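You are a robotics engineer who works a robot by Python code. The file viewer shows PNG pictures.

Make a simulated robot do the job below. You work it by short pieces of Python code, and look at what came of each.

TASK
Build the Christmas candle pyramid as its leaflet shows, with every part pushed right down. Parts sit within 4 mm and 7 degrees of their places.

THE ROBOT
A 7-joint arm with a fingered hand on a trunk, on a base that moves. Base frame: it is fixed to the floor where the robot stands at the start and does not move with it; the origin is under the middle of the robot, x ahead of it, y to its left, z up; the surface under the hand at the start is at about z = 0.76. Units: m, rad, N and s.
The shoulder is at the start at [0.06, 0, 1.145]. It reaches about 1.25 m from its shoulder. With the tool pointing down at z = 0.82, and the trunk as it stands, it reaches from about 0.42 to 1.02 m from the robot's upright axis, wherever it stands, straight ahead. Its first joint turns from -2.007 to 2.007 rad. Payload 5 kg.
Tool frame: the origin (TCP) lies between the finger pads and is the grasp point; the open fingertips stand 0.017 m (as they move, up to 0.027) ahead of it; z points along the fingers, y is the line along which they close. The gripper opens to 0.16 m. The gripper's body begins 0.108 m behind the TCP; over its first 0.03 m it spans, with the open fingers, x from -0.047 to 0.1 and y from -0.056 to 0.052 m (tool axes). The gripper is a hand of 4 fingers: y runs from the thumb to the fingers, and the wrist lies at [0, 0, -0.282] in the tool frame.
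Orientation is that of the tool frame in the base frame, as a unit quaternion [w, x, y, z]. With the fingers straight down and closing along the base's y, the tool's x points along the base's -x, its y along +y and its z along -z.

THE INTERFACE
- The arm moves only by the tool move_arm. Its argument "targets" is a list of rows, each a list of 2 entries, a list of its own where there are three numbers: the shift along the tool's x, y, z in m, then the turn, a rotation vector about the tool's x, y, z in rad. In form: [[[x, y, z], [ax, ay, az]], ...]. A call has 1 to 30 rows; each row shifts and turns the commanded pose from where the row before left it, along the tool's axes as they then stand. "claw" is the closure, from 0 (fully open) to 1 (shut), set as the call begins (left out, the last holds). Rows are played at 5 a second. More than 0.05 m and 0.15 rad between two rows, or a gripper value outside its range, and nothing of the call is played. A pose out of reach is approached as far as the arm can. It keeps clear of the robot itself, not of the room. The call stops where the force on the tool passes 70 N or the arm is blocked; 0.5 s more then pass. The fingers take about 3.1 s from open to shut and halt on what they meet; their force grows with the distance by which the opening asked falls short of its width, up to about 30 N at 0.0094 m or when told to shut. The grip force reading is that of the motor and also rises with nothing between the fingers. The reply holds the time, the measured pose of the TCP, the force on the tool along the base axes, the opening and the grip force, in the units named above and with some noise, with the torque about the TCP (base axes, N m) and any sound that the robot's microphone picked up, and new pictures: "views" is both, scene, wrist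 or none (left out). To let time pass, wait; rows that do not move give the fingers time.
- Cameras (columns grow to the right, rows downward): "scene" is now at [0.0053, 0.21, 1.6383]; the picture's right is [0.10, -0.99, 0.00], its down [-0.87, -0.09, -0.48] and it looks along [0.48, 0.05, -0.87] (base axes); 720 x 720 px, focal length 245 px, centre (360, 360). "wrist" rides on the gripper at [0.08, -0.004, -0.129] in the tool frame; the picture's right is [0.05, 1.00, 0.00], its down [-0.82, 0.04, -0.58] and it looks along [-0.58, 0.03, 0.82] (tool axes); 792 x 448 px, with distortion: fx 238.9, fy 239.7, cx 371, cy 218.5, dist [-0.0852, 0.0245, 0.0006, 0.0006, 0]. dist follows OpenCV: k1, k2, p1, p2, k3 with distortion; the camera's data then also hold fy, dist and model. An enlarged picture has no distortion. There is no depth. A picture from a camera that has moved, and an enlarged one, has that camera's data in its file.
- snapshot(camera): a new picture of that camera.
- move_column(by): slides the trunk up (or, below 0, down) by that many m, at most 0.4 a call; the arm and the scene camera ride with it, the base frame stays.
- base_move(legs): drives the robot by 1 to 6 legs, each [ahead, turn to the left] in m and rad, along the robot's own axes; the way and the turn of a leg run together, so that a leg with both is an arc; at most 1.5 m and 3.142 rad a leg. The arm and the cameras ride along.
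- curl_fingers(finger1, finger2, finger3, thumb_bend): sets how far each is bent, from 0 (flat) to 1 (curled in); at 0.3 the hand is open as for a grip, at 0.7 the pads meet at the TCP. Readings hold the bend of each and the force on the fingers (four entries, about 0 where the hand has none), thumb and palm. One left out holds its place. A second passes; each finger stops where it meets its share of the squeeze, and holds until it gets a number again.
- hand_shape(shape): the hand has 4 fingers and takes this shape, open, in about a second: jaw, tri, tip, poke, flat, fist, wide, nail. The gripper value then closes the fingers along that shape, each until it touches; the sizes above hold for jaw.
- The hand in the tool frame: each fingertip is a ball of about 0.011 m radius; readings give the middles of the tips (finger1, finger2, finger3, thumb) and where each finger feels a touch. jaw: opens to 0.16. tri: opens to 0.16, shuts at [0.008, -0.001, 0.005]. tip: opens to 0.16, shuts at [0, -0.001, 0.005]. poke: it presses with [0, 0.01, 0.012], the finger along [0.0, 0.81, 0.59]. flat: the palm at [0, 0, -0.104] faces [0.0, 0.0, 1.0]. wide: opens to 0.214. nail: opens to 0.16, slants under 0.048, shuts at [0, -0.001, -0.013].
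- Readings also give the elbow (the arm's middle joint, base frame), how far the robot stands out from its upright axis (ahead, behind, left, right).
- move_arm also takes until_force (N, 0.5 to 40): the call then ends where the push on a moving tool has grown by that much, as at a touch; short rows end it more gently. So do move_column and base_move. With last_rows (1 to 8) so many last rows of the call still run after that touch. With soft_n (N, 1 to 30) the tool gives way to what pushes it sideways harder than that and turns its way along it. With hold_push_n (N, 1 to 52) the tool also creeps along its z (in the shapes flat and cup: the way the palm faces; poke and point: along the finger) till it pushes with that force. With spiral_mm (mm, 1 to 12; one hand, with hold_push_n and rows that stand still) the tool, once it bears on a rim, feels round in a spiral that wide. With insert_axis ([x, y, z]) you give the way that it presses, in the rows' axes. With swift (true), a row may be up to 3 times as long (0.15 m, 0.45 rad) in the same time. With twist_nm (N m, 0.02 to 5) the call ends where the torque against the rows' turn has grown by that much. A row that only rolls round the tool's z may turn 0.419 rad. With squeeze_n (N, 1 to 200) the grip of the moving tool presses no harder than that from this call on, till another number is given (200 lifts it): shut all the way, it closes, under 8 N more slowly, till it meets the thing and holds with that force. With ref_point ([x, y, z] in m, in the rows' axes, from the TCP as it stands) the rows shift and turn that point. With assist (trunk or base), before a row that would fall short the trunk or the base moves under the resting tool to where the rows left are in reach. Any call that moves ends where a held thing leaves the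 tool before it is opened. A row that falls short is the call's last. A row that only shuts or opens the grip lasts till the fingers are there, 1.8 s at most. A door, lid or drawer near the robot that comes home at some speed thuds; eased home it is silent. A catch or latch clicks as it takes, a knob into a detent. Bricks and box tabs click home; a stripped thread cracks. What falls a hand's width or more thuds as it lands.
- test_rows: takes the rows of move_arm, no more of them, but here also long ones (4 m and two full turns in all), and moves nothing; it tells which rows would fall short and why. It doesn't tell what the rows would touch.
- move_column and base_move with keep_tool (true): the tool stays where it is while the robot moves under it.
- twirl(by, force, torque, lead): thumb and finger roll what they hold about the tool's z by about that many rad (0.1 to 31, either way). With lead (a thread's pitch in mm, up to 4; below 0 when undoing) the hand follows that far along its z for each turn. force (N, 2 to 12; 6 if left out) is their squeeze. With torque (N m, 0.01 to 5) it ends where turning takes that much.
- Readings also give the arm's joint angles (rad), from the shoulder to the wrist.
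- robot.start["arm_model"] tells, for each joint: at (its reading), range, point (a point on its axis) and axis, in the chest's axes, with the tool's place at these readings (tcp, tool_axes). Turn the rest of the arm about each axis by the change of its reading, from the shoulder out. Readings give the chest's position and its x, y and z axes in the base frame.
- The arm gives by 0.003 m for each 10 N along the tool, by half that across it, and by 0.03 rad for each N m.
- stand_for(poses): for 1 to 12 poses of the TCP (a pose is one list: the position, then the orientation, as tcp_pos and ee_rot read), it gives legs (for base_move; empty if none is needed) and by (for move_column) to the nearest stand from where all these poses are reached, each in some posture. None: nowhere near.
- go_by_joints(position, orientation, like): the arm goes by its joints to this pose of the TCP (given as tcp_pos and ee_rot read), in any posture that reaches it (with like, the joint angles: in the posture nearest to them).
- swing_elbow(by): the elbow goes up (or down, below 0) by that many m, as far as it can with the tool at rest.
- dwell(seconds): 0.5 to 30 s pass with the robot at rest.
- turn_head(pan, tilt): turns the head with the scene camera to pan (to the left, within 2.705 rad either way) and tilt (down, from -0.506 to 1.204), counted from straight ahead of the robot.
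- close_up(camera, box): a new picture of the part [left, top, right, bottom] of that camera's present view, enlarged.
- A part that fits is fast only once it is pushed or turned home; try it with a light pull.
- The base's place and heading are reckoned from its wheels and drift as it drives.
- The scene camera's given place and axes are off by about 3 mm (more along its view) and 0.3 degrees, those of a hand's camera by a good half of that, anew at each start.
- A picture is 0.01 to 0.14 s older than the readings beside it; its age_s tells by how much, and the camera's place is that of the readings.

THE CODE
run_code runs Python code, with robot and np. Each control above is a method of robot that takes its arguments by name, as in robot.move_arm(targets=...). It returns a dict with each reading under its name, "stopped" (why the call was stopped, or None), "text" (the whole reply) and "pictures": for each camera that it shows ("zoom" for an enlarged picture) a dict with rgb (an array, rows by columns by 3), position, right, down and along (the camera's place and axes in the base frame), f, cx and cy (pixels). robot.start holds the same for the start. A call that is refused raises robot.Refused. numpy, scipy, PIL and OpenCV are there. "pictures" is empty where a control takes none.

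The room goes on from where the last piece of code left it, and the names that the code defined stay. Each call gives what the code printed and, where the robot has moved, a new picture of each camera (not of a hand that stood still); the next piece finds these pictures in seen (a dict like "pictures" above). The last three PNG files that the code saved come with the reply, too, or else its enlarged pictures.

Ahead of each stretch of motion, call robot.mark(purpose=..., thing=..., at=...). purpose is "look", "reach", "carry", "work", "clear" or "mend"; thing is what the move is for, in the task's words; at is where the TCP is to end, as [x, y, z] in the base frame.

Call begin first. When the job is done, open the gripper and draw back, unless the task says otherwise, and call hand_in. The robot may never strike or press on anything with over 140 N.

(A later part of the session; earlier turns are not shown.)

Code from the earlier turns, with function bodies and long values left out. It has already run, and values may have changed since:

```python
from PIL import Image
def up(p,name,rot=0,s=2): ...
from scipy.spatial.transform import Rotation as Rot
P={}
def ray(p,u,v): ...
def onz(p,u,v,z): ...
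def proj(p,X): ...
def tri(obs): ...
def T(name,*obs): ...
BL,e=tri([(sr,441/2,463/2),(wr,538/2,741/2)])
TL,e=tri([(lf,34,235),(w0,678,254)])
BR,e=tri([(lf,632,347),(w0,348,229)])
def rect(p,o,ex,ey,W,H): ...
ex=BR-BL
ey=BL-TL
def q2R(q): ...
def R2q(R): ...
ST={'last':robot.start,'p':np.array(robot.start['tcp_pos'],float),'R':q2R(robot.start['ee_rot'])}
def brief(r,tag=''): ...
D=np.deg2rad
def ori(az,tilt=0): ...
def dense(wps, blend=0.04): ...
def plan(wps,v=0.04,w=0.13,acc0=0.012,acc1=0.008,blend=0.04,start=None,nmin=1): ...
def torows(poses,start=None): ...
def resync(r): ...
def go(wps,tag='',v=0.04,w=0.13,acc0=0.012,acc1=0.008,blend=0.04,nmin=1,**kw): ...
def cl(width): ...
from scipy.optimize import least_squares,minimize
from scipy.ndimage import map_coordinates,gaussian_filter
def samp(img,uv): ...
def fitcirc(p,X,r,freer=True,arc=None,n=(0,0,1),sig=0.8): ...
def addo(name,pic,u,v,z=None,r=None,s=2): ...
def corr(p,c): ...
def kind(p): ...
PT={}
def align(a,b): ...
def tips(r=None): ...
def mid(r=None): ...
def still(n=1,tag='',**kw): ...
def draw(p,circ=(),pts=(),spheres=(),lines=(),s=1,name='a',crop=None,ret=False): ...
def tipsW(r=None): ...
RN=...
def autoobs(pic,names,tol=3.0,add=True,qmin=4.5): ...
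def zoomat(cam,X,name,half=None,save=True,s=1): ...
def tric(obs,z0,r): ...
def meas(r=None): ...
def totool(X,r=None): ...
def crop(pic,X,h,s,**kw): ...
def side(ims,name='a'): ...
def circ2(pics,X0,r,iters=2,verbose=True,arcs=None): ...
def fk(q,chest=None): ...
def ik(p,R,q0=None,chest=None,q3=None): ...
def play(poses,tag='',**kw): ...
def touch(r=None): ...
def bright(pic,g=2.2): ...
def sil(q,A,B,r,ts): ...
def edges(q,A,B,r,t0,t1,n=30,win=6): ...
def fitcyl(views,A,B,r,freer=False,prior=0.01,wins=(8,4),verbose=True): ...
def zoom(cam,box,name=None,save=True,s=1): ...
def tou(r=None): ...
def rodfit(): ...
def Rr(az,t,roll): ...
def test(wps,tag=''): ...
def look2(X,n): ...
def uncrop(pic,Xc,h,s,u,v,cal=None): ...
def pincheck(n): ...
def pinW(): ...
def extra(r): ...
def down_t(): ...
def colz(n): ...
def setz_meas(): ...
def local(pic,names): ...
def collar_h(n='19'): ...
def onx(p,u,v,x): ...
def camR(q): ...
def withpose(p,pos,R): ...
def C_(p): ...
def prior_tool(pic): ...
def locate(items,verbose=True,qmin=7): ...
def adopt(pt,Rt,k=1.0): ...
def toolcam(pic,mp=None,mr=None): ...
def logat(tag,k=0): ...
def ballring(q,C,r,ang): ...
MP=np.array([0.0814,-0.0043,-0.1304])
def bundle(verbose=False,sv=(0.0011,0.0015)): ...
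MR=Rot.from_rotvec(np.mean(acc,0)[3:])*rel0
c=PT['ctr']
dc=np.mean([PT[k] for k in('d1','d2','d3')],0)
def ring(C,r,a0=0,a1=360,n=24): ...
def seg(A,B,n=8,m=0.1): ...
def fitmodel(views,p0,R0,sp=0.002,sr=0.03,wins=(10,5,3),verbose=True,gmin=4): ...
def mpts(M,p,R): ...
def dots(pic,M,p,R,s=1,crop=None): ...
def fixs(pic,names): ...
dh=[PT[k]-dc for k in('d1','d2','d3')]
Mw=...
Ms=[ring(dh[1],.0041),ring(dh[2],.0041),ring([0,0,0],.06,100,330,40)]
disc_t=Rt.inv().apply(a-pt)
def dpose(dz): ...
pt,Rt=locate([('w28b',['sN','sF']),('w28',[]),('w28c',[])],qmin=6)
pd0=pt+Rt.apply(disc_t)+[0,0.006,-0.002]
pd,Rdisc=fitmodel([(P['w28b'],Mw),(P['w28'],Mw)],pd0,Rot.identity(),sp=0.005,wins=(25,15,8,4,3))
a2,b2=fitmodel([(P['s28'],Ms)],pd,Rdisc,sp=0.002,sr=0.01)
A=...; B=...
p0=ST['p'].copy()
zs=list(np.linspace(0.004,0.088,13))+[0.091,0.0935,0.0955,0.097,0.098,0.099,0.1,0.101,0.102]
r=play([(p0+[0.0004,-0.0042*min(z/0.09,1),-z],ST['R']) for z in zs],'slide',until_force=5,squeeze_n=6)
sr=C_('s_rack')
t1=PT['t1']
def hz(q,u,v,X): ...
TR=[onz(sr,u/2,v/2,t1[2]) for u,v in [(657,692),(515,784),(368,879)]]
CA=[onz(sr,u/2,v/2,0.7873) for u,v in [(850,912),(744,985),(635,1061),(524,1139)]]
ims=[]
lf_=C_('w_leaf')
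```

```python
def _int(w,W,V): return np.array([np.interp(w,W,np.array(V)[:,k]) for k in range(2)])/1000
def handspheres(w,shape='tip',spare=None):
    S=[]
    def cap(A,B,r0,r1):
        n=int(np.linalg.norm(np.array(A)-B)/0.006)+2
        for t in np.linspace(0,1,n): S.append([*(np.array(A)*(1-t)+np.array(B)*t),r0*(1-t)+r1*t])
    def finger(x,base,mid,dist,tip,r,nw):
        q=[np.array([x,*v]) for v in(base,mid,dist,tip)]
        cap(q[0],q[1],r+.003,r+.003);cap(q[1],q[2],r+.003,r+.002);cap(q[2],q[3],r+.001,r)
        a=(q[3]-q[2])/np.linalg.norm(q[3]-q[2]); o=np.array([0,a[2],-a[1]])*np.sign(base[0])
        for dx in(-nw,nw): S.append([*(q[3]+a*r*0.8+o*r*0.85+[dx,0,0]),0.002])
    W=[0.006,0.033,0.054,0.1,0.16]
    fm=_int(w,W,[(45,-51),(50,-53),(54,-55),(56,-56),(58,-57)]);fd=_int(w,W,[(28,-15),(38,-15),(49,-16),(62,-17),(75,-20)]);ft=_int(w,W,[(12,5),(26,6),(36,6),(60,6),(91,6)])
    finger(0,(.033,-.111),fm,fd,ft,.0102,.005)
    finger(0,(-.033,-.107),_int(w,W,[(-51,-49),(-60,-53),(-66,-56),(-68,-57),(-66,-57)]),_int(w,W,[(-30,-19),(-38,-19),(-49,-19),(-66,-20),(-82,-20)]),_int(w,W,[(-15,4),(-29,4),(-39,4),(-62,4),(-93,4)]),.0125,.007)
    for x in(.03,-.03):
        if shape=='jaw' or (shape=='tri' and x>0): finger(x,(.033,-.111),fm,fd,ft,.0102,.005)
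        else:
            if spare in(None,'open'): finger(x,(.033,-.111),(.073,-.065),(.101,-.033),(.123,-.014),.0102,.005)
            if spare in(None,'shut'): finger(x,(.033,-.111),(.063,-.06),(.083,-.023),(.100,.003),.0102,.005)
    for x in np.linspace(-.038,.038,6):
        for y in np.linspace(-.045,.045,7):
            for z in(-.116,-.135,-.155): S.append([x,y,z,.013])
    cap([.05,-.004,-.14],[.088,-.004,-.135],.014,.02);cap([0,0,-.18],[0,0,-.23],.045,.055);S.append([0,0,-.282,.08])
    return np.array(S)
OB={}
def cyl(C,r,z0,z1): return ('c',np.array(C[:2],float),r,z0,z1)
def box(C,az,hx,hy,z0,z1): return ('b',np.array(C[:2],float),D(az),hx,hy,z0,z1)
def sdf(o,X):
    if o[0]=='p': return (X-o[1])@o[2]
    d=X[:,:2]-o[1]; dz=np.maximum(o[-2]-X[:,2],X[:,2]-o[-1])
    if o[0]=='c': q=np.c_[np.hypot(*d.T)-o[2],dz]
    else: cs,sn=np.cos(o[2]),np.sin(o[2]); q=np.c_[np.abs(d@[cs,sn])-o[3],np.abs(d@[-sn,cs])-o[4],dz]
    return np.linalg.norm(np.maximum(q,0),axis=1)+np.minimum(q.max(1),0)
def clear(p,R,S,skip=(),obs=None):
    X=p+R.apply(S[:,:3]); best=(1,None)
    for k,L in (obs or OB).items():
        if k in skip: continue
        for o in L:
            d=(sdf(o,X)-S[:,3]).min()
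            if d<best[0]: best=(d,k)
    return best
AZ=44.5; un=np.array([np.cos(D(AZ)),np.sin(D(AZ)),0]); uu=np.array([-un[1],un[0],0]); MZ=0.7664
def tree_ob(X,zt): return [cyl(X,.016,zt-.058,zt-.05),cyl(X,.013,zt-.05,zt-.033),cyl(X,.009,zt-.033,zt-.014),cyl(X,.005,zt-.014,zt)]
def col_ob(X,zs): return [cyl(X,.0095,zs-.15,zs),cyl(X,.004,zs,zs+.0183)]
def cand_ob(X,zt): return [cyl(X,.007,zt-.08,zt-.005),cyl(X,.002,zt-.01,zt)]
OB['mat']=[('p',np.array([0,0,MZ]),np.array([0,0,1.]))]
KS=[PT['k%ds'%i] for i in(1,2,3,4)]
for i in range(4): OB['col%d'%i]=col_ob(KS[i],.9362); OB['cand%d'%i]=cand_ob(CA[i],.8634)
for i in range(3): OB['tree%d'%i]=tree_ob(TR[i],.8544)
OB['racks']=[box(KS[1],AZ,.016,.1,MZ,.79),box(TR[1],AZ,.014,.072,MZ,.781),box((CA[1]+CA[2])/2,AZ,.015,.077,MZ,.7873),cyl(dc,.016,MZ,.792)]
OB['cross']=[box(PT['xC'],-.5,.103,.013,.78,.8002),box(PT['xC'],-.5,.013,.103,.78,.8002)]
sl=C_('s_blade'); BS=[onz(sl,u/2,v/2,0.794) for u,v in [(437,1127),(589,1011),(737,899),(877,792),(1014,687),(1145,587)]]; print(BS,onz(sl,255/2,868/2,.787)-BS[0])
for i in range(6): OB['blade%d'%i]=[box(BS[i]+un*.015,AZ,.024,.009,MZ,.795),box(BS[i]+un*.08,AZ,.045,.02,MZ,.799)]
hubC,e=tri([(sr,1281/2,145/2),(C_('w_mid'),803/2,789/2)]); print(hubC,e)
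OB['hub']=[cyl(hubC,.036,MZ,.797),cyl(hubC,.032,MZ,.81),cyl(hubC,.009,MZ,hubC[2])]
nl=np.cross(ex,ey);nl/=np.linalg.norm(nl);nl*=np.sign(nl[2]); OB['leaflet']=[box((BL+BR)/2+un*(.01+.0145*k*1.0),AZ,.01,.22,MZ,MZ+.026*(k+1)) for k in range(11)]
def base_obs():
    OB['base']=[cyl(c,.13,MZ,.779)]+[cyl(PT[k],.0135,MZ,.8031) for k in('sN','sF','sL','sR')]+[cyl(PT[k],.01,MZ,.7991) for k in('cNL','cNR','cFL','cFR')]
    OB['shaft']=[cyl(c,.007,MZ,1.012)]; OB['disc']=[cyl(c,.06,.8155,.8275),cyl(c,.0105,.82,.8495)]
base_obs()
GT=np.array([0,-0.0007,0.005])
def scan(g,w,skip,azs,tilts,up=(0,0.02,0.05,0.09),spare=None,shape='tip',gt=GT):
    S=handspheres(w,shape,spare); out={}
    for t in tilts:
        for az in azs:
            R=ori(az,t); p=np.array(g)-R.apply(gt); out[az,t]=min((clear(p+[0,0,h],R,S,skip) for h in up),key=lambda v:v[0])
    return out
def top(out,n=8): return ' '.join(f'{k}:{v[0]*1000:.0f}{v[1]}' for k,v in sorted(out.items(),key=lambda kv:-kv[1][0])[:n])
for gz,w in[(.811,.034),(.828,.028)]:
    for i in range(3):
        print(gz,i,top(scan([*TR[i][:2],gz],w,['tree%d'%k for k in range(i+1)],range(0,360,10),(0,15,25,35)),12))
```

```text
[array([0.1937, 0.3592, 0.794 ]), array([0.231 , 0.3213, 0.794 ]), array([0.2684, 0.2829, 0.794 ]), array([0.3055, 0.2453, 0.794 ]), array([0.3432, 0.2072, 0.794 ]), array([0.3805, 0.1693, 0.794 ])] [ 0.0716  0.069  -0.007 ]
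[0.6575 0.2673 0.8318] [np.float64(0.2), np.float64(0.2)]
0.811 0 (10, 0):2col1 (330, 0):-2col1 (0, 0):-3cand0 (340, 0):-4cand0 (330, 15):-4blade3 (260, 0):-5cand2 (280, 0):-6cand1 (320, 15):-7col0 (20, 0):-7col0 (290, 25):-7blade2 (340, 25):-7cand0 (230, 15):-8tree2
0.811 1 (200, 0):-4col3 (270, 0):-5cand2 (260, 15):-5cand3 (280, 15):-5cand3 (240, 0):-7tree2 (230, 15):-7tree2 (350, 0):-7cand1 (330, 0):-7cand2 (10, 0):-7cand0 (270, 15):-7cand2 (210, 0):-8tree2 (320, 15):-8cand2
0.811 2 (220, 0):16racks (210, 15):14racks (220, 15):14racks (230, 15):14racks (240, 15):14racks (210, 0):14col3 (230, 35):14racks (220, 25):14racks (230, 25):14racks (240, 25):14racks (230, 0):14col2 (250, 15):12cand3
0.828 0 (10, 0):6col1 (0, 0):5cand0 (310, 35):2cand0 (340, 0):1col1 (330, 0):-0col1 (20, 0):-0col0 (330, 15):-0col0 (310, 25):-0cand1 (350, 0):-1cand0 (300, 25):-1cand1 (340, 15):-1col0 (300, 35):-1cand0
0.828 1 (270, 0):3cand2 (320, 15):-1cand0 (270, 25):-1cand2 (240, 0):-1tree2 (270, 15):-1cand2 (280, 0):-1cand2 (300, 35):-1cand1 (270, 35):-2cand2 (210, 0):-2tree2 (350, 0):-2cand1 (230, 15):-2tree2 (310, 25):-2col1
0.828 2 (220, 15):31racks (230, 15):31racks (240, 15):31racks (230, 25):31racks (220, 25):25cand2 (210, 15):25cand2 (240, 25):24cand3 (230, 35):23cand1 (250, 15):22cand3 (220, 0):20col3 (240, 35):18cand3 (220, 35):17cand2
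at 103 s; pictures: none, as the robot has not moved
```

```python
def jawS(wopen,wgrip):
    A=handspheres(wopen,'jaw'); B=handspheres(0.0,'jaw'); B=B[(np.abs(np.abs(B[:,0])-.03)<.006)&(B[:,2]>-.1)&(B[:,1]>-.01)]
    return A,np.vstack([handspheres(wgrip,'jaw'),B])
def scanj(g,wopen,wgrip,skip,azs,tilts,up=(0,0.015,0.03,0.06,0.09),gt=GT,rolls=(0,)):
    A,B=jawS(wopen,wgrip); S=np.vstack([A,B]); out={}
    for t in tilts:
        for az in azs:
          for ro in rolls:
            R=ori(az,t)*Rot.from_rotvec([D(ro),0,0]); p=np.array(g)-R.apply(gt); out[(az,t)+((ro,) if len(rolls)>1 else ())]=min((clear(p+[0,0,h],R,S,skip) for h in up),key=lambda v:v[0])
    return out
for gz,wo,wg in[(.811,.030,.021),(.828,.024,.014)]:
  for order in ([0,1,2],[2,1,0]):
    for j,i in enumerate(order):
        print(gz,order,i,top(scanj([*TR[i][:2],gz],wo,wg,['tree%d'%k for k in order[:j+1]],range(0,360,10),(15,25)),7))
for gz,wo,wg in[(.811,.034,.021),(.828,.028,.014)]:
    g=c+[0.041,0,0]; g[2]=gz-0.781+0.8275
    o=scanj(g,wo,wg,[k for k in OB if k not in('shaft','disc','base')],range(-80,81,10),(10,15,20,25),up=(0,0.03))
    for t in(10,15,20,25): print('place',gz,t,[(az,round(o[az,t][0]*1000)) for az in range(-80,81,10)])
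```

```text
0.811 [0, 1, 2] 0 (330, 15):-1col0 (340, 15):-2col0 (310, 15):-3col0 (310, 25):-3cand0 (300, 15):-4tree1 (340, 25):-4col0 (140, 15):-4tree1
0.811 [0, 1, 2] 1 (320, 15):-1col1 (310, 15):-3col1 (310, 25):-3cand1 (130, 25):-5cand2 (330, 15):-5col0 (230, 15):-6tree2 (320, 25):-6col1
0.811 [0, 1, 2] 2 (230, 15):13racks (220, 15):11racks (210, 15):10racks (200, 15):10racks (240, 15):9cand3 (230, 25):8racks (220, 25):7racks
0.811 [2, 1, 0] 2 (190, 15):2cand2 (130, 25):1tree1 (200, 15):-1tree1 (160, 15):-2cand3 (210, 25):-2tree1 (170, 25):-2cand3 (200, 25):-2tree1
0.811 [2, 1, 0] 1 (190, 15):2tree0 (200, 15):-1tree0 (210, 25):-2tree0 (200, 25):-2tree0 (150, 15):-2cand2 (210, 15):-3tree0 (310, 15):-3col1
0.811 [2, 1, 0] 0 (210, 15):10racks (220, 15):9cand2 (200, 15):7racks (190, 15):7racks (210, 25):4cand2 (230, 15):3cand1 (200, 25):2racks
0.828 [0, 1, 2] 0 (130, 15):3tree1 (310, 25):3col0 (130, 25):1cand1 (300, 25):1tree1 (330, 15):1col0 (140, 25):0tree1 (300, 15):-0cand0
0.828 [0, 1, 2] 1 (130, 15):2cand2 (130, 25):2cand2 (320, 15):1col1 (230, 25):-1cand3 (310, 25):-1col1 (140, 15):-1tree2 (310, 15):-1col1
0.828 [0, 1, 2] 2 (210, 15):25cand2 (220, 15):23cand3 (220, 25):22racks (230, 15):17cand3 (200, 15):17cand2 (210, 25):16cand2 (230, 25):15cand3
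0.828 [2, 1, 0] 2 (170, 15):8cand2 (180, 15):8cand2 (190, 15):7tree1 (170, 25):5cand3 (130, 25):5tree1 (160, 15):5col3 (200, 15):5tree1
0.828 [2, 1, 0] 1 (190, 15):7tree0 (180, 15):7cand1 (150, 15):6cand2 (160, 15):5cand1 (160, 25):5cand2 (200, 15):5tree0 (190, 25):5cand1
0.828 [2, 1, 0] 0 (210, 15):21cand2 (200, 15):20col1 (190, 15):15cand0 (200, 25):15cand0 (220, 15):14cand2 (210, 25):11cand2 (180, 15):9cand0
place 0.811 10 [(-80, -15), (-70, -20), (-60, -17), (-50, -18), (-40, -15), (-30, -11), (-20, -8), (-10, -5), (0, 0), (10, 5), (20, 2), (30, 0), (40, -5), (50, -10), (60, -13), (70, -14), (80, -13)]
place 0.811 15 [(-80, -20), (-70, -16), (-60, -19), (-50, -17), (-40, -15), (-30, -11), (-20, -8), (-10, -5), (0, 0), (10, 6), (20, 11), (30, 11), (40, 6), (50, 1), (60, -4), (70, -10), (80, -16)]
place 0.811 20 [(-80, -17), (-70, -19), (-60, -18), (-50, -17), (-40, -14), (-30, -10), (-20, -7), (-10, -4), (0, 1), (10, 6), (20, 9), (30, 10), (40, 8), (50, 4), (60, -3), (70, -4), (80, -7)]
place 0.811 25 [(-80, -19), (-70, -19), (-60, -17), (-50, -16), (-40, -13), (-30, -9), (-20, -7), (-10, -3), (0, 2), (10, 7), (20, 7), (30, 7), (40, 7), (50, 3), (60, -2), (70, -5), (80, -6)]
place 0.828 10 [(-80, -15), (-70, -20), (-60, -17), (-50, -19), (-40, -15), (-30, -11), (-20, -8), (-10, -5), (0, 0), (10, 5), (20, 2), (30, 0), (40, -5), (50, -10), (60, -13), (70, -14), (80, -13)]
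place 0.828 15 [(-80, -20), (-70, -16), (-60, -19), (-50, -17), (-40, -14), (-30, -10), (-20, -8), (-10, -5), (0, 0), (10, 6), (20, 11), (30, 11), (40, 6), (50, 1), (60, -4), (70, -10), (80, -16)]
place 0.828 20 [(-80, -17), (-70, -19), (-60, -18), (-50, -16), (-40, -14), (-30, -9), (-20, -7), (-10, -4), (0, 1), (10, 6), (20, 11), (30, 16), (40, 12), (50, 7), (60, 2), (70, -1), (80, -7)]
place 0.828 25 [(-80, -19), (-70, -18), (-60, -17), (-50, -14), (-40, -13), (-30, -8), (-20, -7), (-10, -3), (0, 2), (10, 7), (20, 12), (30, 15), (40, 11), (50, 6), (60, 1), (70, -1), (80, -4)]
at 103 s; pictures: none, as the robot has not moved
```

```python
def show(tag,p,R,q0,q3s=(0.3,0,-0.5,-0.9)):
    for q3 in q3s:
        q,e=ik(np.array(p),R,q0=q0,q3=q3); print(tag,np.round(q,2),round(e,3),np.round(fk(q)[2][3],2))
show('tree2',[.341,.505,.83],ori(180,17),[-0.9,.8,0,2,0,.5,-.4],(0.3,0))
show('h192',[.66,.012,.875],ori(192,18),[0,.7,0,2,0,.4,-1.4],(0.3,0))
show('h72',[.73,.03,.875],ori(72,18),[0,.7,0,2,.4,.7,.6],(0.3,0))
show('h312',[.71,-.04,.875],ori(308,18),[0,.7,0,2,-.4,.9,-3.1],(0.3,0,-0.5,-0.9))
print(ST['last']['joint angles'])
```

```text
tree2 [-0.94  0.68  0.3   2.12 -1.12  0.51  0.63] 0.0 [0.25 0.29 1.51]
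tree2 [-1.2   0.65  0.    2.12 -0.84  0.37  0.41] 0.0 [0.18 0.31 1.51]
h192 [ 0.27  0.56  0.3   2.2  -0.7   0.13 -1.13] 0.0 [ 0.35 -0.07  1.54]
h192 [ 0.01  0.54  0.    2.2   0.6   0.12 -2.38] 0.0 [ 0.35 -0.    1.55]
h72 [ 0.05  0.8   0.3   1.68 -0.62  0.95  0.92] 0.0 [ 0.45 -0.01  1.46]
h72 [-0.16  0.77  0.    1.68 -0.37  0.87  0.74] 0.0 [0.43 0.06 1.47]
h312 [ 0.36  0.8   0.3   1.66  0.01  0.93 -3.94] 0.0 [ 0.43 -0.13  1.46]
h312 [ 0.15  0.78  0.    1.66  0.26  0.95 -4.14] 0.0 [ 0.44 -0.06  1.47]
h312 [-0.2   0.85 -0.5   1.66  0.66  1.08 -4.43] 0.0 [0.46 0.06 1.45]
h312 [-0.44  1.01 -0.9   1.66  0.97  1.28 -4.64] 0.0 [0.47 0.15 1.39]
[-1.086, 1.578, -1.443, 1.787, -2.077, -1.096, 2.662]
at 103 s; pictures: none, as the robot has not moved
```

```python
robot.mark(purpose='clear',thing='disc',at=[0.62,0.12,1.09])
p0=ST['p'].copy();R0=ST['R']
r=play([(p0+[0,0,0.001],R0)],'open',claw=cl(0.04))
r=go([(p0+[0,0.012,0.035],R0,0.02),([0.66,0.09,0.98],ori(95,30),0.06),([0.60,0.14,1.09],ori(105,22))],'away',acc0=0.005,claw=cl(0.04)); print(r['joint angles'],r['elbow'])
Rp=ori(180,17); pA=np.array([*TR[2][:2],1.03])
qA,e=ik(pA,Rp,q0=[-1,.4,.1,2.2,-.6,.6,.1],q3=0.2); print(qA,e)
S=handspheres(0.16,'jaw'); q0=np.array(r['joint angles'])
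for t in np.linspace(0,1,9):
    p_,R_,pts=fk(q0*(1-t)+qA*t); d=clear(p_,R_,S); print(np.round(p_,2),round(d[0],3),d[1],end=' | ')
zoomat('scene',c+[0,0,0.09],'s30',s=1.2)
```

```text
open t 104.0 tcp [ 0.7013 -0.0036  0.8498] err_mm [-0.7 -0.9  0.8] rot_mrad [ 2. -3.  0.] F [-1.5, -1.5, 0.7] Tq [-0.01, -0.03, 0.0] w 0.0157 gf 0.0 ff [0.1, 0.3, 0.0, 0.0, 0.5, 0.0] stop None
away t 107.3 tcp [0.5978 0.1375 1.091 ] err_mm [-2.2 -2.5  1. ] rot_mrad [-1.  4. -4.] F [-0.5, 0.0, 1.4] Tq [0.0, -0.01, 0.01] w 0.0415 gf 0.0 ff [0.0, 0.0, 0.0, 0.0, 0.1, 0.0] stop None
[-1.443, 1.189, -1.735, 1.974, -2.257, -1.288, 2.361] [0.1604, 0.4496, 1.3386]
[-1.0237  0.3246  0.2     2.0732 -0.5345  0.7145  0.0412] 5.447592100986807e-14
[0.6  0.14 1.09] 0.14 shaft | [0.65 0.19 1.01] 0.165 shaft | [0.68 0.26 0.95] 0.09 leaflet | [0.69 0.33 0.92] 0.041 leaflet | [0.67 0.4  0.92] 0.019 leaflet | [0.63 0.45 0.93] 0.02 leaflet | [0.56 0.48 0.95] 0.046 leaflet | [0.46 0.51 0.99] 0.054 col0 | [0.34 0.5  1.03] 0.076 col3 |
at 107 s; pictures: scene, wrist, s30.png
```

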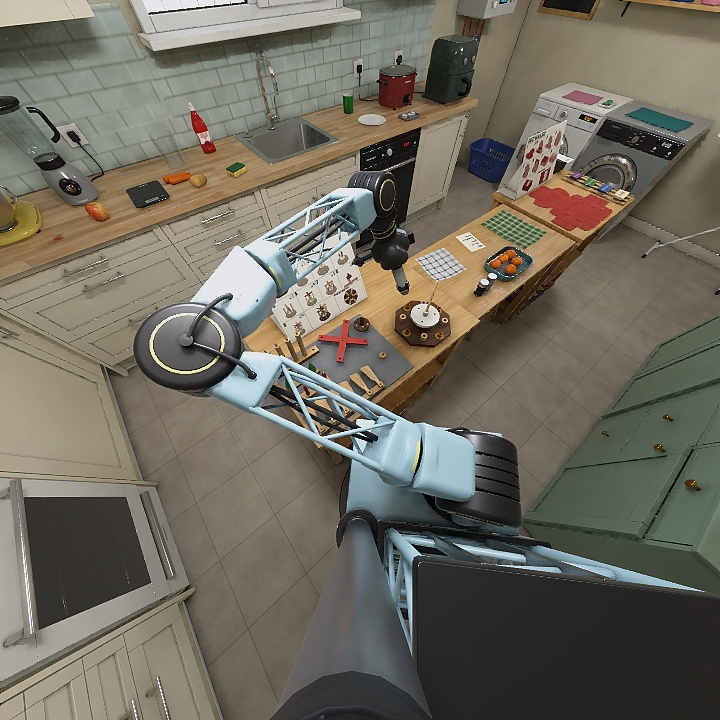

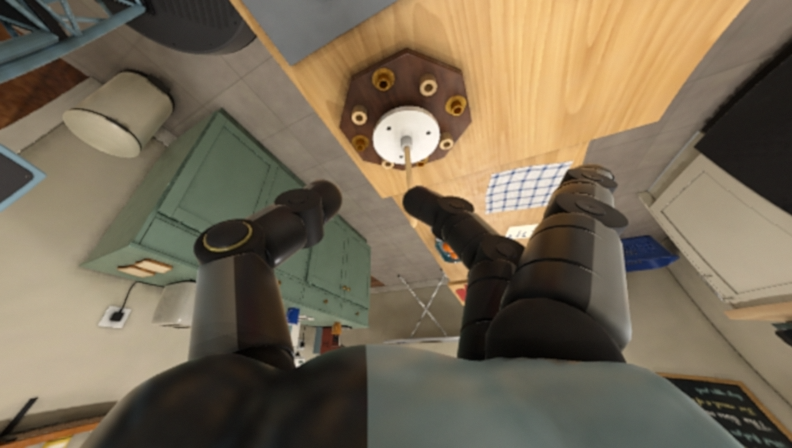

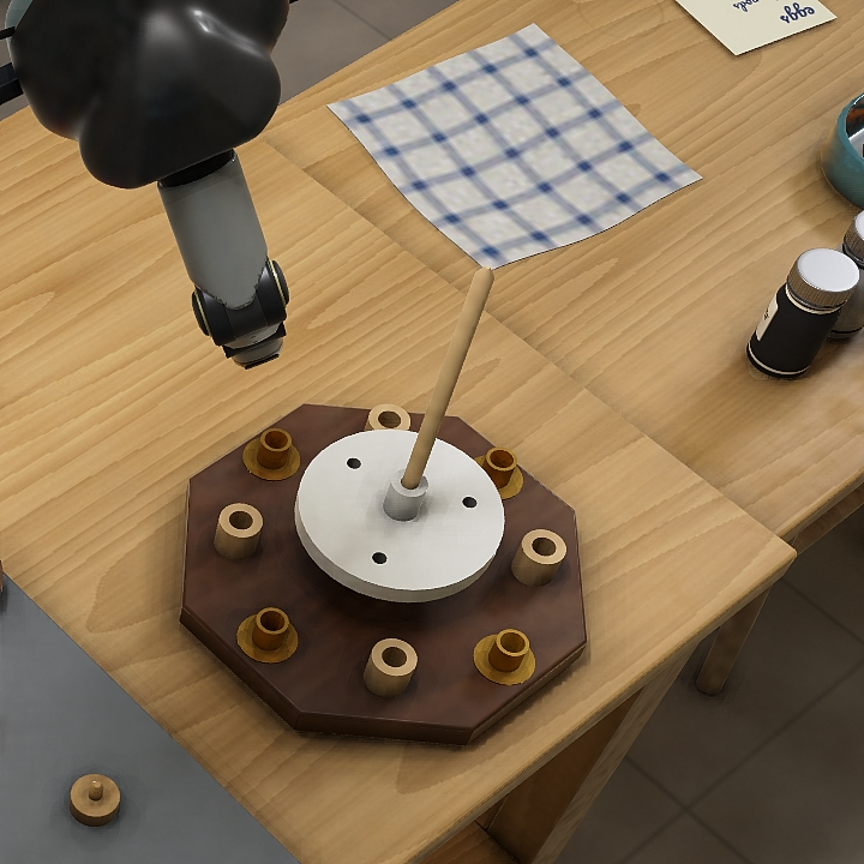

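```python
BN=['sN','sF','sL','sR','cNL','cNR','cFL','cFR','ctr']; B0={k:PT[k]-PT['ctr'] for k in BN}; BASE={'p':PT['ctr'].copy(),'R':Rot.identity()}
def setbase(p,yaw):
    global c
    BASE['p']=np.array(p);BASE['R']=Rot.from_euler('z',yaw)
    for k in BN: PT[k]=BASE['p']+BASE['R'].apply(B0[k])
    c=PT['ctr']
def updbase(q,names):
    ob=[]
    for n in names:
        C=PT[n]
        for sg in(2.5,1.5,0.8): C,rr,ql=fitcirc(q,C,RN[n],freer=False,sig=sg)
        if ql>7.5: ob.append((n,C))
    def f(x): return np.concatenate([(np.r_[x[:2],0]+Rot.from_euler('z',x[2]).apply(B0[n])-C)[:2]/.0002 for n,C in ob])
    s=least_squares(f,[*BASE['p'][:2],0],x_scale=1e-3,loss='soft_l1'); old=c.copy(); setbase([*s.x[:2],BASE['p'][2]],s.x[2])
    print('base',[n for n,_ in ob],'moved',np.round(1000*(c-old),1),'yaw',round(np.rad2deg(s.x[2]),2),'res',np.round(np.abs(s.fun).max()*.2,2))
zoom('scene',[335,275,455,395],'s31',save=False); print(fixs('s31',['xC','xR','xF','xN']))
updbase(P['s31'],['sN','sL','sR','cNL','cNR','cFL'])
zoom('wrist',[310,50,500,160],'w31',save=False)
pt,Rt=locate([('w31',['sN','sL','sF','cNL','cFL'])]); adopt(pt,Rt,0.7)
Mall=[ring(dh[k],.0041) for k in range(3)]
pd,Rdisc=fitmodel([(P['s31'],Mall+[ring([0,0,0],.06,100,330,40)]),(P['w31'],Mall+[ring([0,0,0],.06,0,180,30)])],c+[0,0,.0244],Rot.from_euler('z',D(-3)),sr=0.05,wins=(12,8,4,3)); print(pd-c,np.rad2deg(Rdisc.as_rotvec()))
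HOLE=[pd+Rdisc.apply(v) for v in dh]; print(HOLE); base_obs()
side([dots('s31',Mall+[ring([0,0,0],.06)],pd,Rdisc,s=2,crop=(pd,200)),dots('w31',Mall+[ring([0,0,0],.06)],pd,Rdisc,s=1.2,crop=(pd,200))])
Rp=ori(180,17); pA=np.array([0.36,0.42,1.12])
qA,e=ik(pA,Rp,q0=[-1,.4,.1,2.2,-.6,.6,.1],q3=0.2); print(qA,e)
for t in np.linspace(0,1,7):
    p_,R_,pts=fk(q0*(1-t)+qA*t); d=clear(p_,R_,S); print(np.round(p_,2),round(d[0],3),d[1],end=' | ')
```

```text
[[0.1, 0.4], [0.0, 0.4], [0.1, 0.1], [0.0, 0.4]]
base ['sN', 'sL', 'sR', 'cNL', 'cNR', 'cFL'] moved [0.9 1.5 0. ] yaw -0.03 res 0.08
locate ['sN', 'sL', 'sF', 'cNL', 'cFL'] maxres 0.3 true [0.5988 0.1391 1.0906] -reading [ 1.   1.6 -0.4] -cmd [-1.2 -0.9  0.6] [-1.  3. -4.]
fit n [112, 102] of [112, 102] med px 0.01
[0.0001 0.0002 0.024 ] [-0.0406  0.0962 -3.4134]
[array([0.7328, 0.0293, 0.8271]), array([ 0.7098, -0.0379,  0.8271]), array([0.6631, 0.0156, 0.8272])]
[-0.9029  0.0859  0.2     2.1539 -0.3943  0.8055 -0.2087] 4.197062214645506e-12
[0.6  0.14 1.09] 0.139 shaft | [0.67 0.2  1.  ] 0.147 leaflet | [0.71 0.28 0.96] 0.079 leaflet | [0.7  0.35 0.98] 0.058 leaflet | [0.64 0.4  1.01] 0.083 leaflet | [0.52 0.42 1.06] 0.114 col0 | [0.36 0.42 1.12] 0.159 col3 |
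at 107 s; pictures: a.png
```

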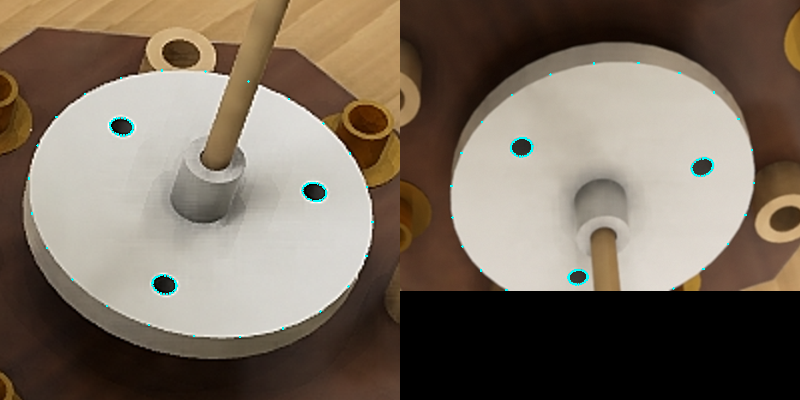

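```python
robot.mark(purpose='reach',thing='tree',at=[float(TR[2][0]),float(TR[2][1]),0.833])
r=robot.hand_shape(shape='jaw')
try:
    r=robot.go_by_joints(position=pA.tolist(),orientation=[float(v) for v in R2q(Rp)],like=qA.tolist()); ST['p'],ST['R']=pA.copy(),Rp; brief(r,'joints'); print(r['joint angles'],r['elbow'],extra(r))
except robot.Refused as e: print(e)
```

```text
joints t 117.5 tcp [0.3601 0.4209 1.1184] err_mm [ 0.1  0.9 -1.6] rot_mrad [ 5. -2. -3.] F [0.8, -0.1, -0.8] Tq [0.04, -0.01, -0.02] w 0.1599 gf 0.1 ff [0.1, 0.1, 0.1, 0.0, 0.1, 0.0] stop None
[-0.948, 0.08, 0.152, 2.155, -0.389, 0.803, -0.213] [0.1049, 0.071, 1.6401] []
at 118 s; pictures: scene, wrist
```

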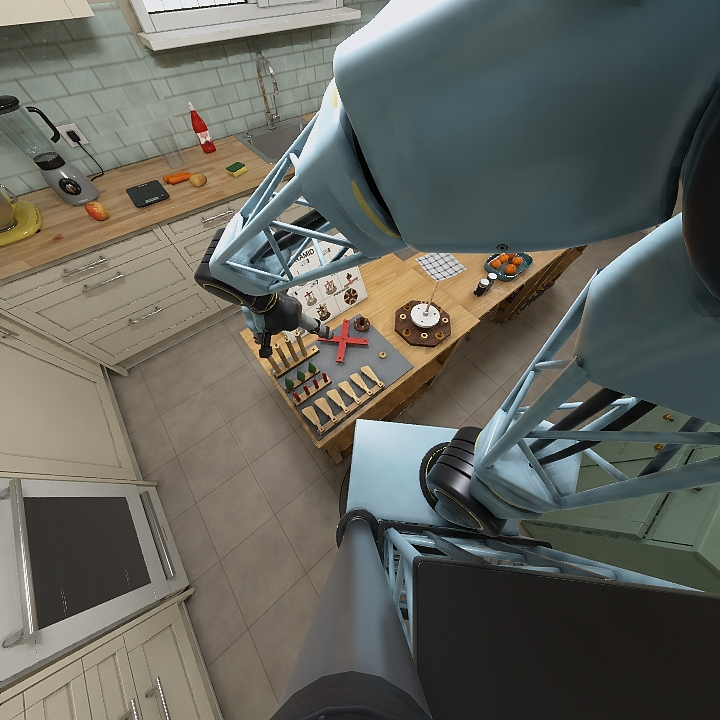

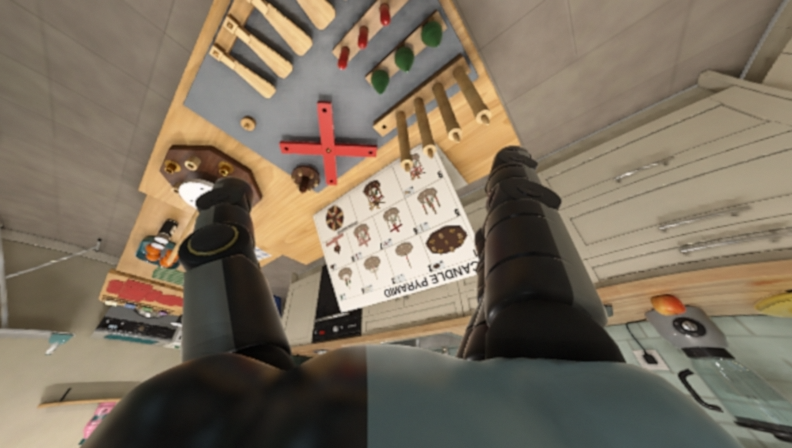

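```python
zoom('wrist',[300,0,500,113],'w32',save=False); zoom('wrist',[260,90,440,192],'w32b',save=False); zoom('wrist',[180,0,360,102],'w32c',save=False); zoom('wrist',[370,60,520,175],'w32d',save=False)
pt,Rt=locate([('w32b',['xC','xL','xR','xN','xF']),('w32',[]),('w32c',[]),('w32d',['k1s','k2s','k3s','k4s'])]); adopt(pt,Rt,0.7)
draw('w32',s=1.5,pts=TR+[[*X[:2],.8634] for X in CA],circ=[([*X[:2],.797],.016) for X in TR]+[(X,.0075) for X in CA],name='a')
draw('w32c',s=1.5,pts=BS,name='b')
```

```text
locate ['xC', 'xL', 'xR', 'xN', 'xF', 'k1s', 'k2s', 'k3s', 'k4s'] maxres 0.3 true [0.3605 0.4205 1.1192] -reading [ 0.4 -0.4  0.8] -cmd [ 0.5  0.5 -0.8] [ 3. -3. -4.]
at 118 s; pictures: a.png, b.png
```

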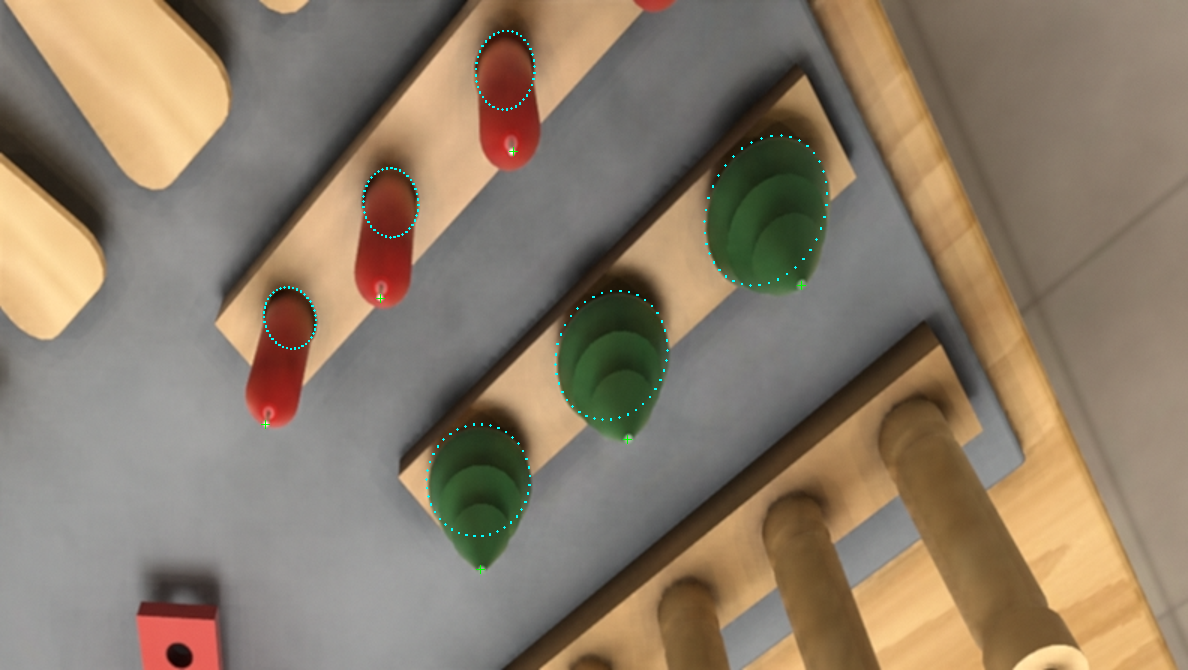

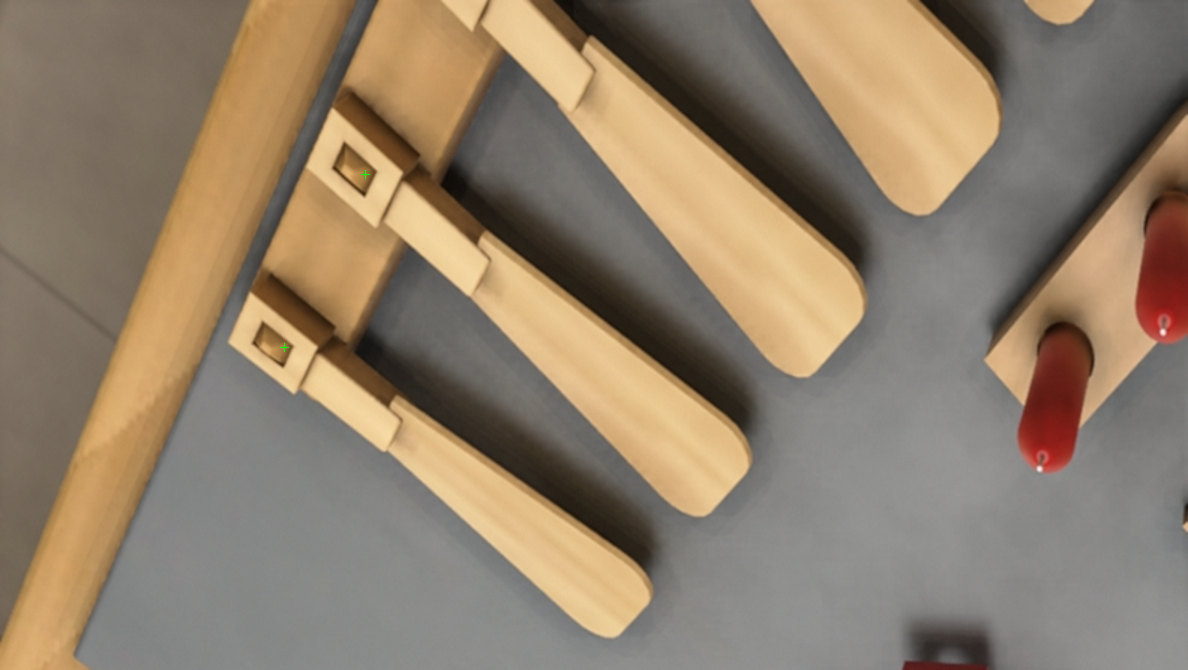

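```python
b6,e=tri([(C_('w32c'),272/1.5,345/1.5),(sl,1145/2,587/2)]); b5,e2=tri([(C_('w32c'),355/1.5,168/1.5),(sl,1014/2,687/2)]); print(b6,b5,e,e2)
BS=[onz(sl,u/2,v/2,(b6[2]+b5[2])/2) for u,v in [(437,1127),(589,1011),(737,899),(877,792),(1014,687),(1145,587)]]
for i in range(6): OB['blade%d'%i]=[box(BS[i]+un*.015,AZ,.024,.009,MZ,b6[2]),box(BS[i]+un*.08,AZ,.045,.02,MZ,b6[2]+.005)]
def check(poses,w0,w1,shape='jaw',skip=(),held=None,spare=None):
    worst=(1,None,0)
    for i,(p,R) in enumerate(poses):
        t=max(0,(i+1)*0.2-0.2); w=w0+np.sign(w1-w0)*min(abs(w1-w0),0.045*t)
        S=handspheres(w,shape,spare)
        if held is not None: S=np.vstack([S,held])
        d=clear(p,R,S,skip)
        if d[0]<worst[0]: worst=(d[0],d[1],i)
    print('rows',len(poses),'min clearance mm',round(worst[0]*1000,1),worst[1],'row',worst[2]); return worst[0]
o=scanj([*TR[2][:2],.828],.026,.014,['tree2'],range(165,200,5),(15,18,21),rolls=(0,)); print(top(o,10))
Rp=ori(183,17); g=np.array([*TR[2][:2],0.828]); tg=g-Rp.apply(GT)
poses=plan([(tg+[-0.015,-0.01,0.16],Rp,0.06),(tg+[0,0,0.09],Rp,0.03),(tg+[0,0,0.035],Rp)],v=0.03,acc1=0.003)
if check(poses,0.16,0.028)>0.003:
    r=play(poses,'hover',claw=cl(0.028)); print(r['fingertips'],r['joint angles'])
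    zoom('wrist',[280,100,460,210],'w33',s=1.5)
```

```text
[0.3782 0.1696 0.7993] [0.3412 0.2073 0.7985] [np.float64(0.1), np.float64(0.1)] [np.float64(0.2), np.float64(0.2)]
(185, 15):8tree1 (170, 15):8cand2 (180, 15):8cand2 (170, 18):7cand2 (170, 21):7cand2 (175, 15):7cand2 (185, 18):7cand2 (165, 18):7cand3 (165, 15):7col3 (175, 18):6cand2
rows 16 min clearance mm 7.6 col3 row 10
hover t 121.1 tcp [0.3402 0.505  0.868 ] err_mm [ 0.3 -0.2  0.2] rot_mrad [-2. -3. -0.] F [-0.3, 0.3, 0.4] Tq [0.01, 0.03, 0.01] w 0.0296 gf 0.1 ff [0.0, 0.0, 0.0, 0.0, 0.0, 0.0] stop None
[[0.0295, 0.0215, 0.005], [-0.0001, 0.0226, 0.0063], [-0.0289, 0.0224, 0.0053], [0.0001, -0.0253, 0.0028]] [-1.136, 0.578, 0.072, 2.14, -0.829, 0.426, 0.333]
at 121 s; pictures: scene, wrist, w33.png
```

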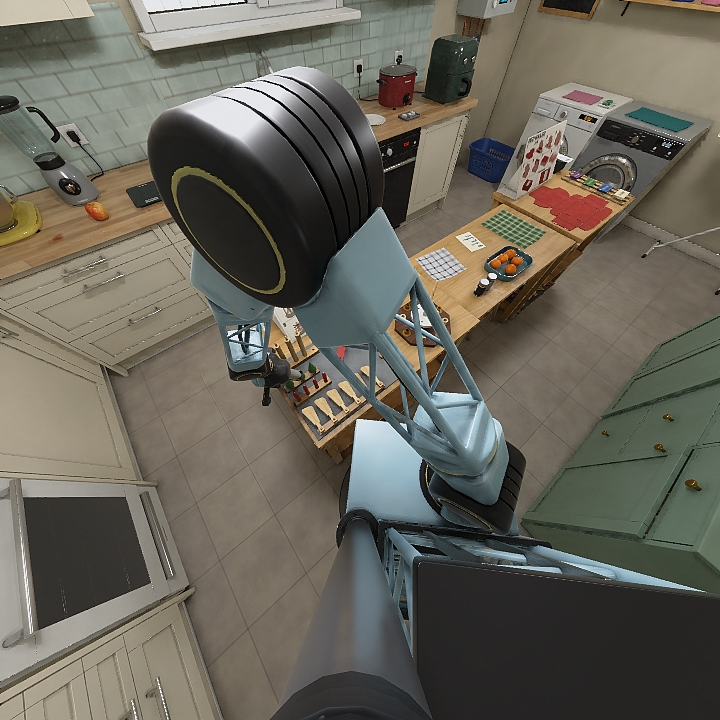

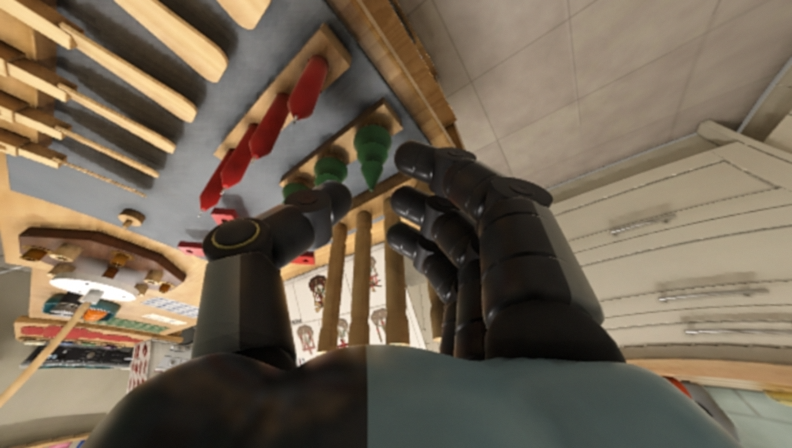

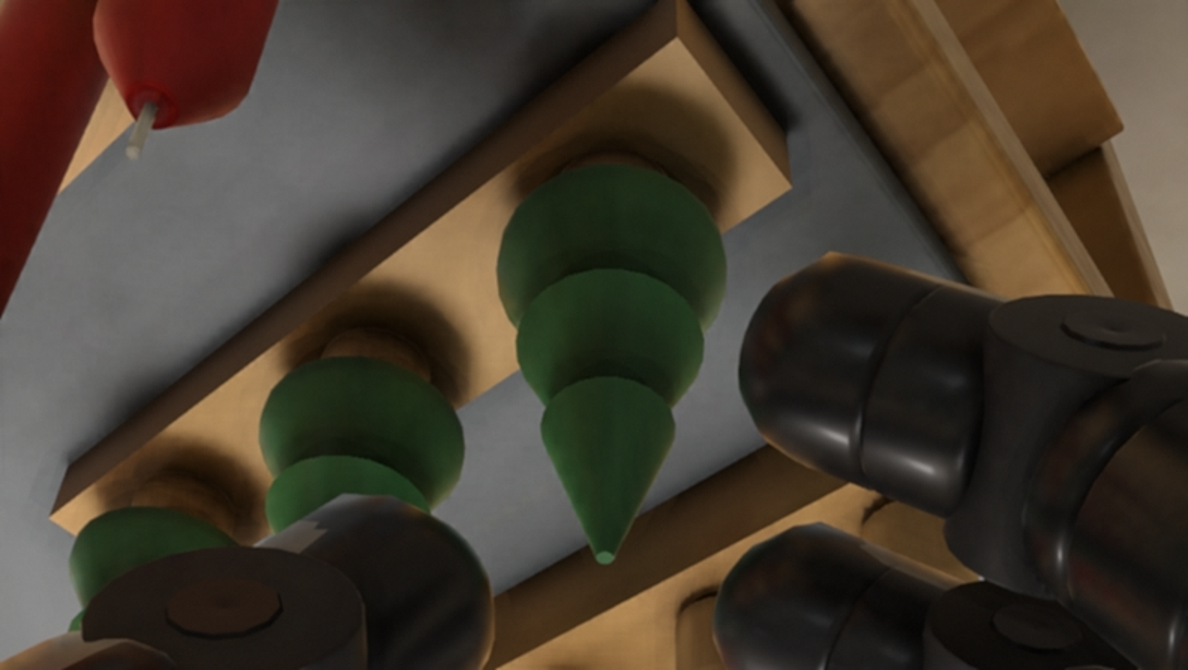

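```python
pt,Rt=prior_tool('w33'); pt=(pt*2+ST['p'])/3; q=withpose(P['w33'],pt+Rt.apply(MP),Rt*MR)
TR=[tri([(C_('w32'),u/1.5,v/1.5),(sr,a/2,b/2)])[0] for (u,v),(a,b) in zip([(481,570),(628,438),(801,284)],[(657,692),(515,784),(368,879)])]; print(TR)
print('tip pred',proj(q,TR[2])*1.5,'wick',proj(q,[*CA[3][:2],.8634])*1.5)
o,d=ray(q,605/1.5,557/1.5); e=(TR[2]-o)-d*((TR[2]-o)@d); print('pose corr',e); pt=pt+e; q=withpose(P['w33'],pt+Rt.apply(MP),Rt*MR); P['w33']=q
TIER=[]
for z0,r0 in[(.797,.016),(.815,.012),(.832,.008)]:
    best=None
    img=gaussian_filter(q['rgb'].astype(float),(1,1,0))
    for z in np.arange(z0-.005,z0+.0051,.00025):
        for rr in np.arange(r0-.0012,r0+.0013,.0001):
            a=samp(img,proj(q,ring([*TR[2][:2],z],rr+.00015,80,280,40)[0]));b=samp(img,proj(q,ring([*TR[2][:2],z],rr-.00015,80,280,40)[0])); s_=np.sqrt(np.linalg.norm(a-b,axis=1)).mean()
            if best is None or s_>best[0]: best=(s_,z,rr)
    TIER.append((best[1]-TR[2][2],best[2])); print(np.round(best,4))
draw('w33',circ=[(TR[2]+[0,0,z],r_) for z,r_ in TIER]+[([*TR[2][:2],.781],.009)],pts=[TR[2]],crop=(280,60,540,420))
```

```text
[array([0.4116, 0.4332, 0.8537]), array([0.376 , 0.4687, 0.8548]), array([0.3407, 0.5041, 0.8559])]
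tip pred [594.84   565.3673] wick [126.225  152.5417]
pose corr [ 0.0008 -0.0011  0.0007]
[4.1164 0.801  0.0158]
[4.5795 0.8185 0.0123]
[4.7379 0.8342 0.0083]
at 121 s; pictures: a.png
```

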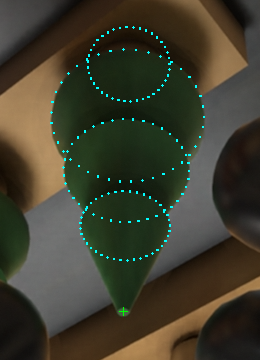

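```python
TR=[onz(sr,u/2,v/2,.8544) for u,v in [(657,692),(515,784),(368,879)]]
TIER=[(-.055,.0158),(-.0374,.0123),(-.0217,.0083)]
def est_pose(pic=None):
    """best pose without landmarks: commanded, reading and camera data"""
    pm,Rm=meas(); ps=[pm,ST['p']]; rs=[Rm,ST['R']]
    if pic is not None and not P[pic].get('fixed'):
        q=C_(pic); Rc=camR(q)*MR.inv(); ps.append(q['position']-Rc.apply(MP)); rs.append(Rc)
    return np.mean(ps,0),Rot.concatenate(rs).mean()
def snap_to(pic,X,u,v,pt,Rt):
    q=withpose(P[pic],pt+Rt.apply(MP),Rt*MR); o,d=ray(q,u,v); e=(X-o)-d*((X-o)@d); pt=pt+e
    P[pic]=withpose(P[pic],pt+Rt.apply(MP),Rt*MR); print('pose corr mm',np.round(e*1000,1)); return pt
zoom('wrist',[280,100,460,210],'w33',save=False)
pt,Rt=est_pose('w33'); pt=snap_to('w33',TR[2],605/1.5,557/1.5,pt,Rt); adopt(pt,Rt)
print('wick',proj(P['w33'],[*CA[3][:2],.8634])*1.5,'seen 133,152')
GTR=np.array([0.0002,-0.0007,0.0047]); Rp=ori(183,17)*Rot.from_rotvec([D(-2),0,0]); g=np.array([*TR[2][:2],0.8288]); tg=g-Rp.apply(GTR)
r=go([(tg+[0,0,0.02],Rp,0.008),(tg,Rp)],'onto',acc0=0.004,acc1=0.002)
def treeM(a0=80,a1=280,tiers=(0,1,2)): return [ring([0,0,TIER[k][0]],TIER[k][1],a0,a1,20) for k in tiers]
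zoom('wrist',[280,120,460,250],'w34',save=False); pt,Rt=est_pose('w34'); P['w34']=withpose(P['w34'],pt+Rt.apply(MP),Rt*MR)
a,b=fitmodel([(P['w34'],treeM(100,260)+[ring([0,0,0],.001,n=12)])],TR[2],Rot.identity(),sp=0.0008,sr=0.005)
print('grip point in tool',np.round(1000*Rt.inv().apply(a+[0,0,-.0256]-pt),1),'wanted',GTR*1000)
side([dots('w34',treeM()+[ring([0,0,0],.001,n=12)],a,b,crop=(200,0,600,447))])
```

```text
pose corr mm [ 0.3 -0.7  0.3]
wick [134.7601 147.2319] seen 133,152
onto t 123.0 tcp [0.3385 0.506  0.8338] err_mm [-1.6  0.9  0.4] rot_mrad [-4.  1. -2.] F [-0.1, 0.5, 0.4] Tq [0.0, -0.01, -0.01] w 0.0297 gf 0.0 ff [0.1, 0.0, 0.0, 0.0, 0.1, 0.0] stop None
fit n [71] of [72] med px 0.2
grip point in tool [-0.6 -1.3  4.2] wanted [ 0.2 -0.7  4.7]
at 123 s; pictures: scene, wrist, a.png
```

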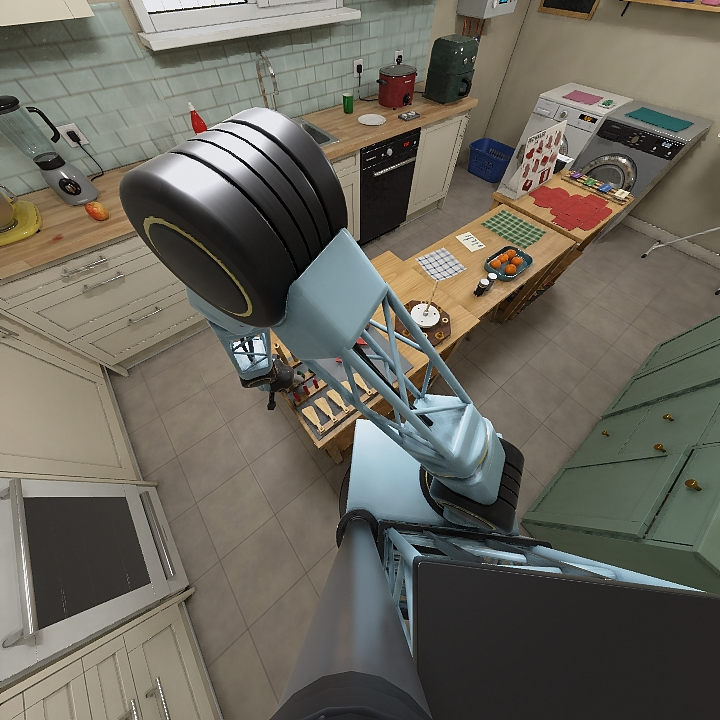

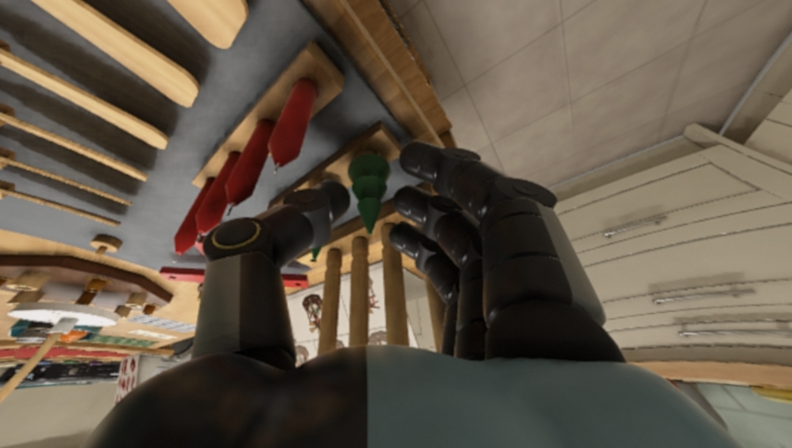

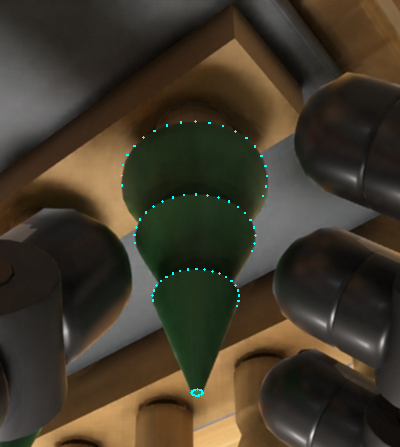

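```python
r=still(6,'close',claw=1,squeeze_n=8); print(r['fingertips'],touch())
zoom('wrist',[280,120,460,250],'w35',save=False); P['w35']=withpose(P['w35'],pt+Rt.apply(MP),Rt*MR)
a2,b2=fitmodel([(P['w35'],[ring([0,0,TIER[k][0]],TIER[k][1],130,230,20) for k in range(3)]+[ring([0,0,0],.001,n=12)])],a,b,sp=0.0015,sr=0.03)
print('grip point in tool',np.round(1000*Rt.inv().apply(a2+b2.apply([0,0,-.0256])-pt),1),np.rad2deg(b2.as_rotvec()))
side([dots('w35',treeM()+[ring([0,0,0],.001,n=12)],a2,b2,crop=(200,0,600,447))])
```

```text
close t 125.4 tcp [0.3386 0.5058 0.8339] err_mm [-1.5  0.7  0.5] rot_mrad [-4.  1. -2.] F [-0.4, 0.1, -0.5] Tq [0.02, 0.01, -0.03] w 0.0092 gf 8.5 ff [0.0, 2.5, 0.1, 0.0, 2.7, 0.0] stop None
[[0.0302, 0.0083, 0.0049], [0.0001, 0.0182, 0.0061], [-0.0297, 0.0057, 0.0061], [0.0001, -0.0199, 0.0037]]  [-, [0.0004, 0.0088, 0.0092], -, [0.0013, -0.0091, 0.0072]]
fit n [59] of [72] med px 0.09
grip point in tool [-0.2  0.3  3.2] [-1.0874 -0.0982  0.002 ]
at 125 s; pictures: scene, wrist, a.png
```

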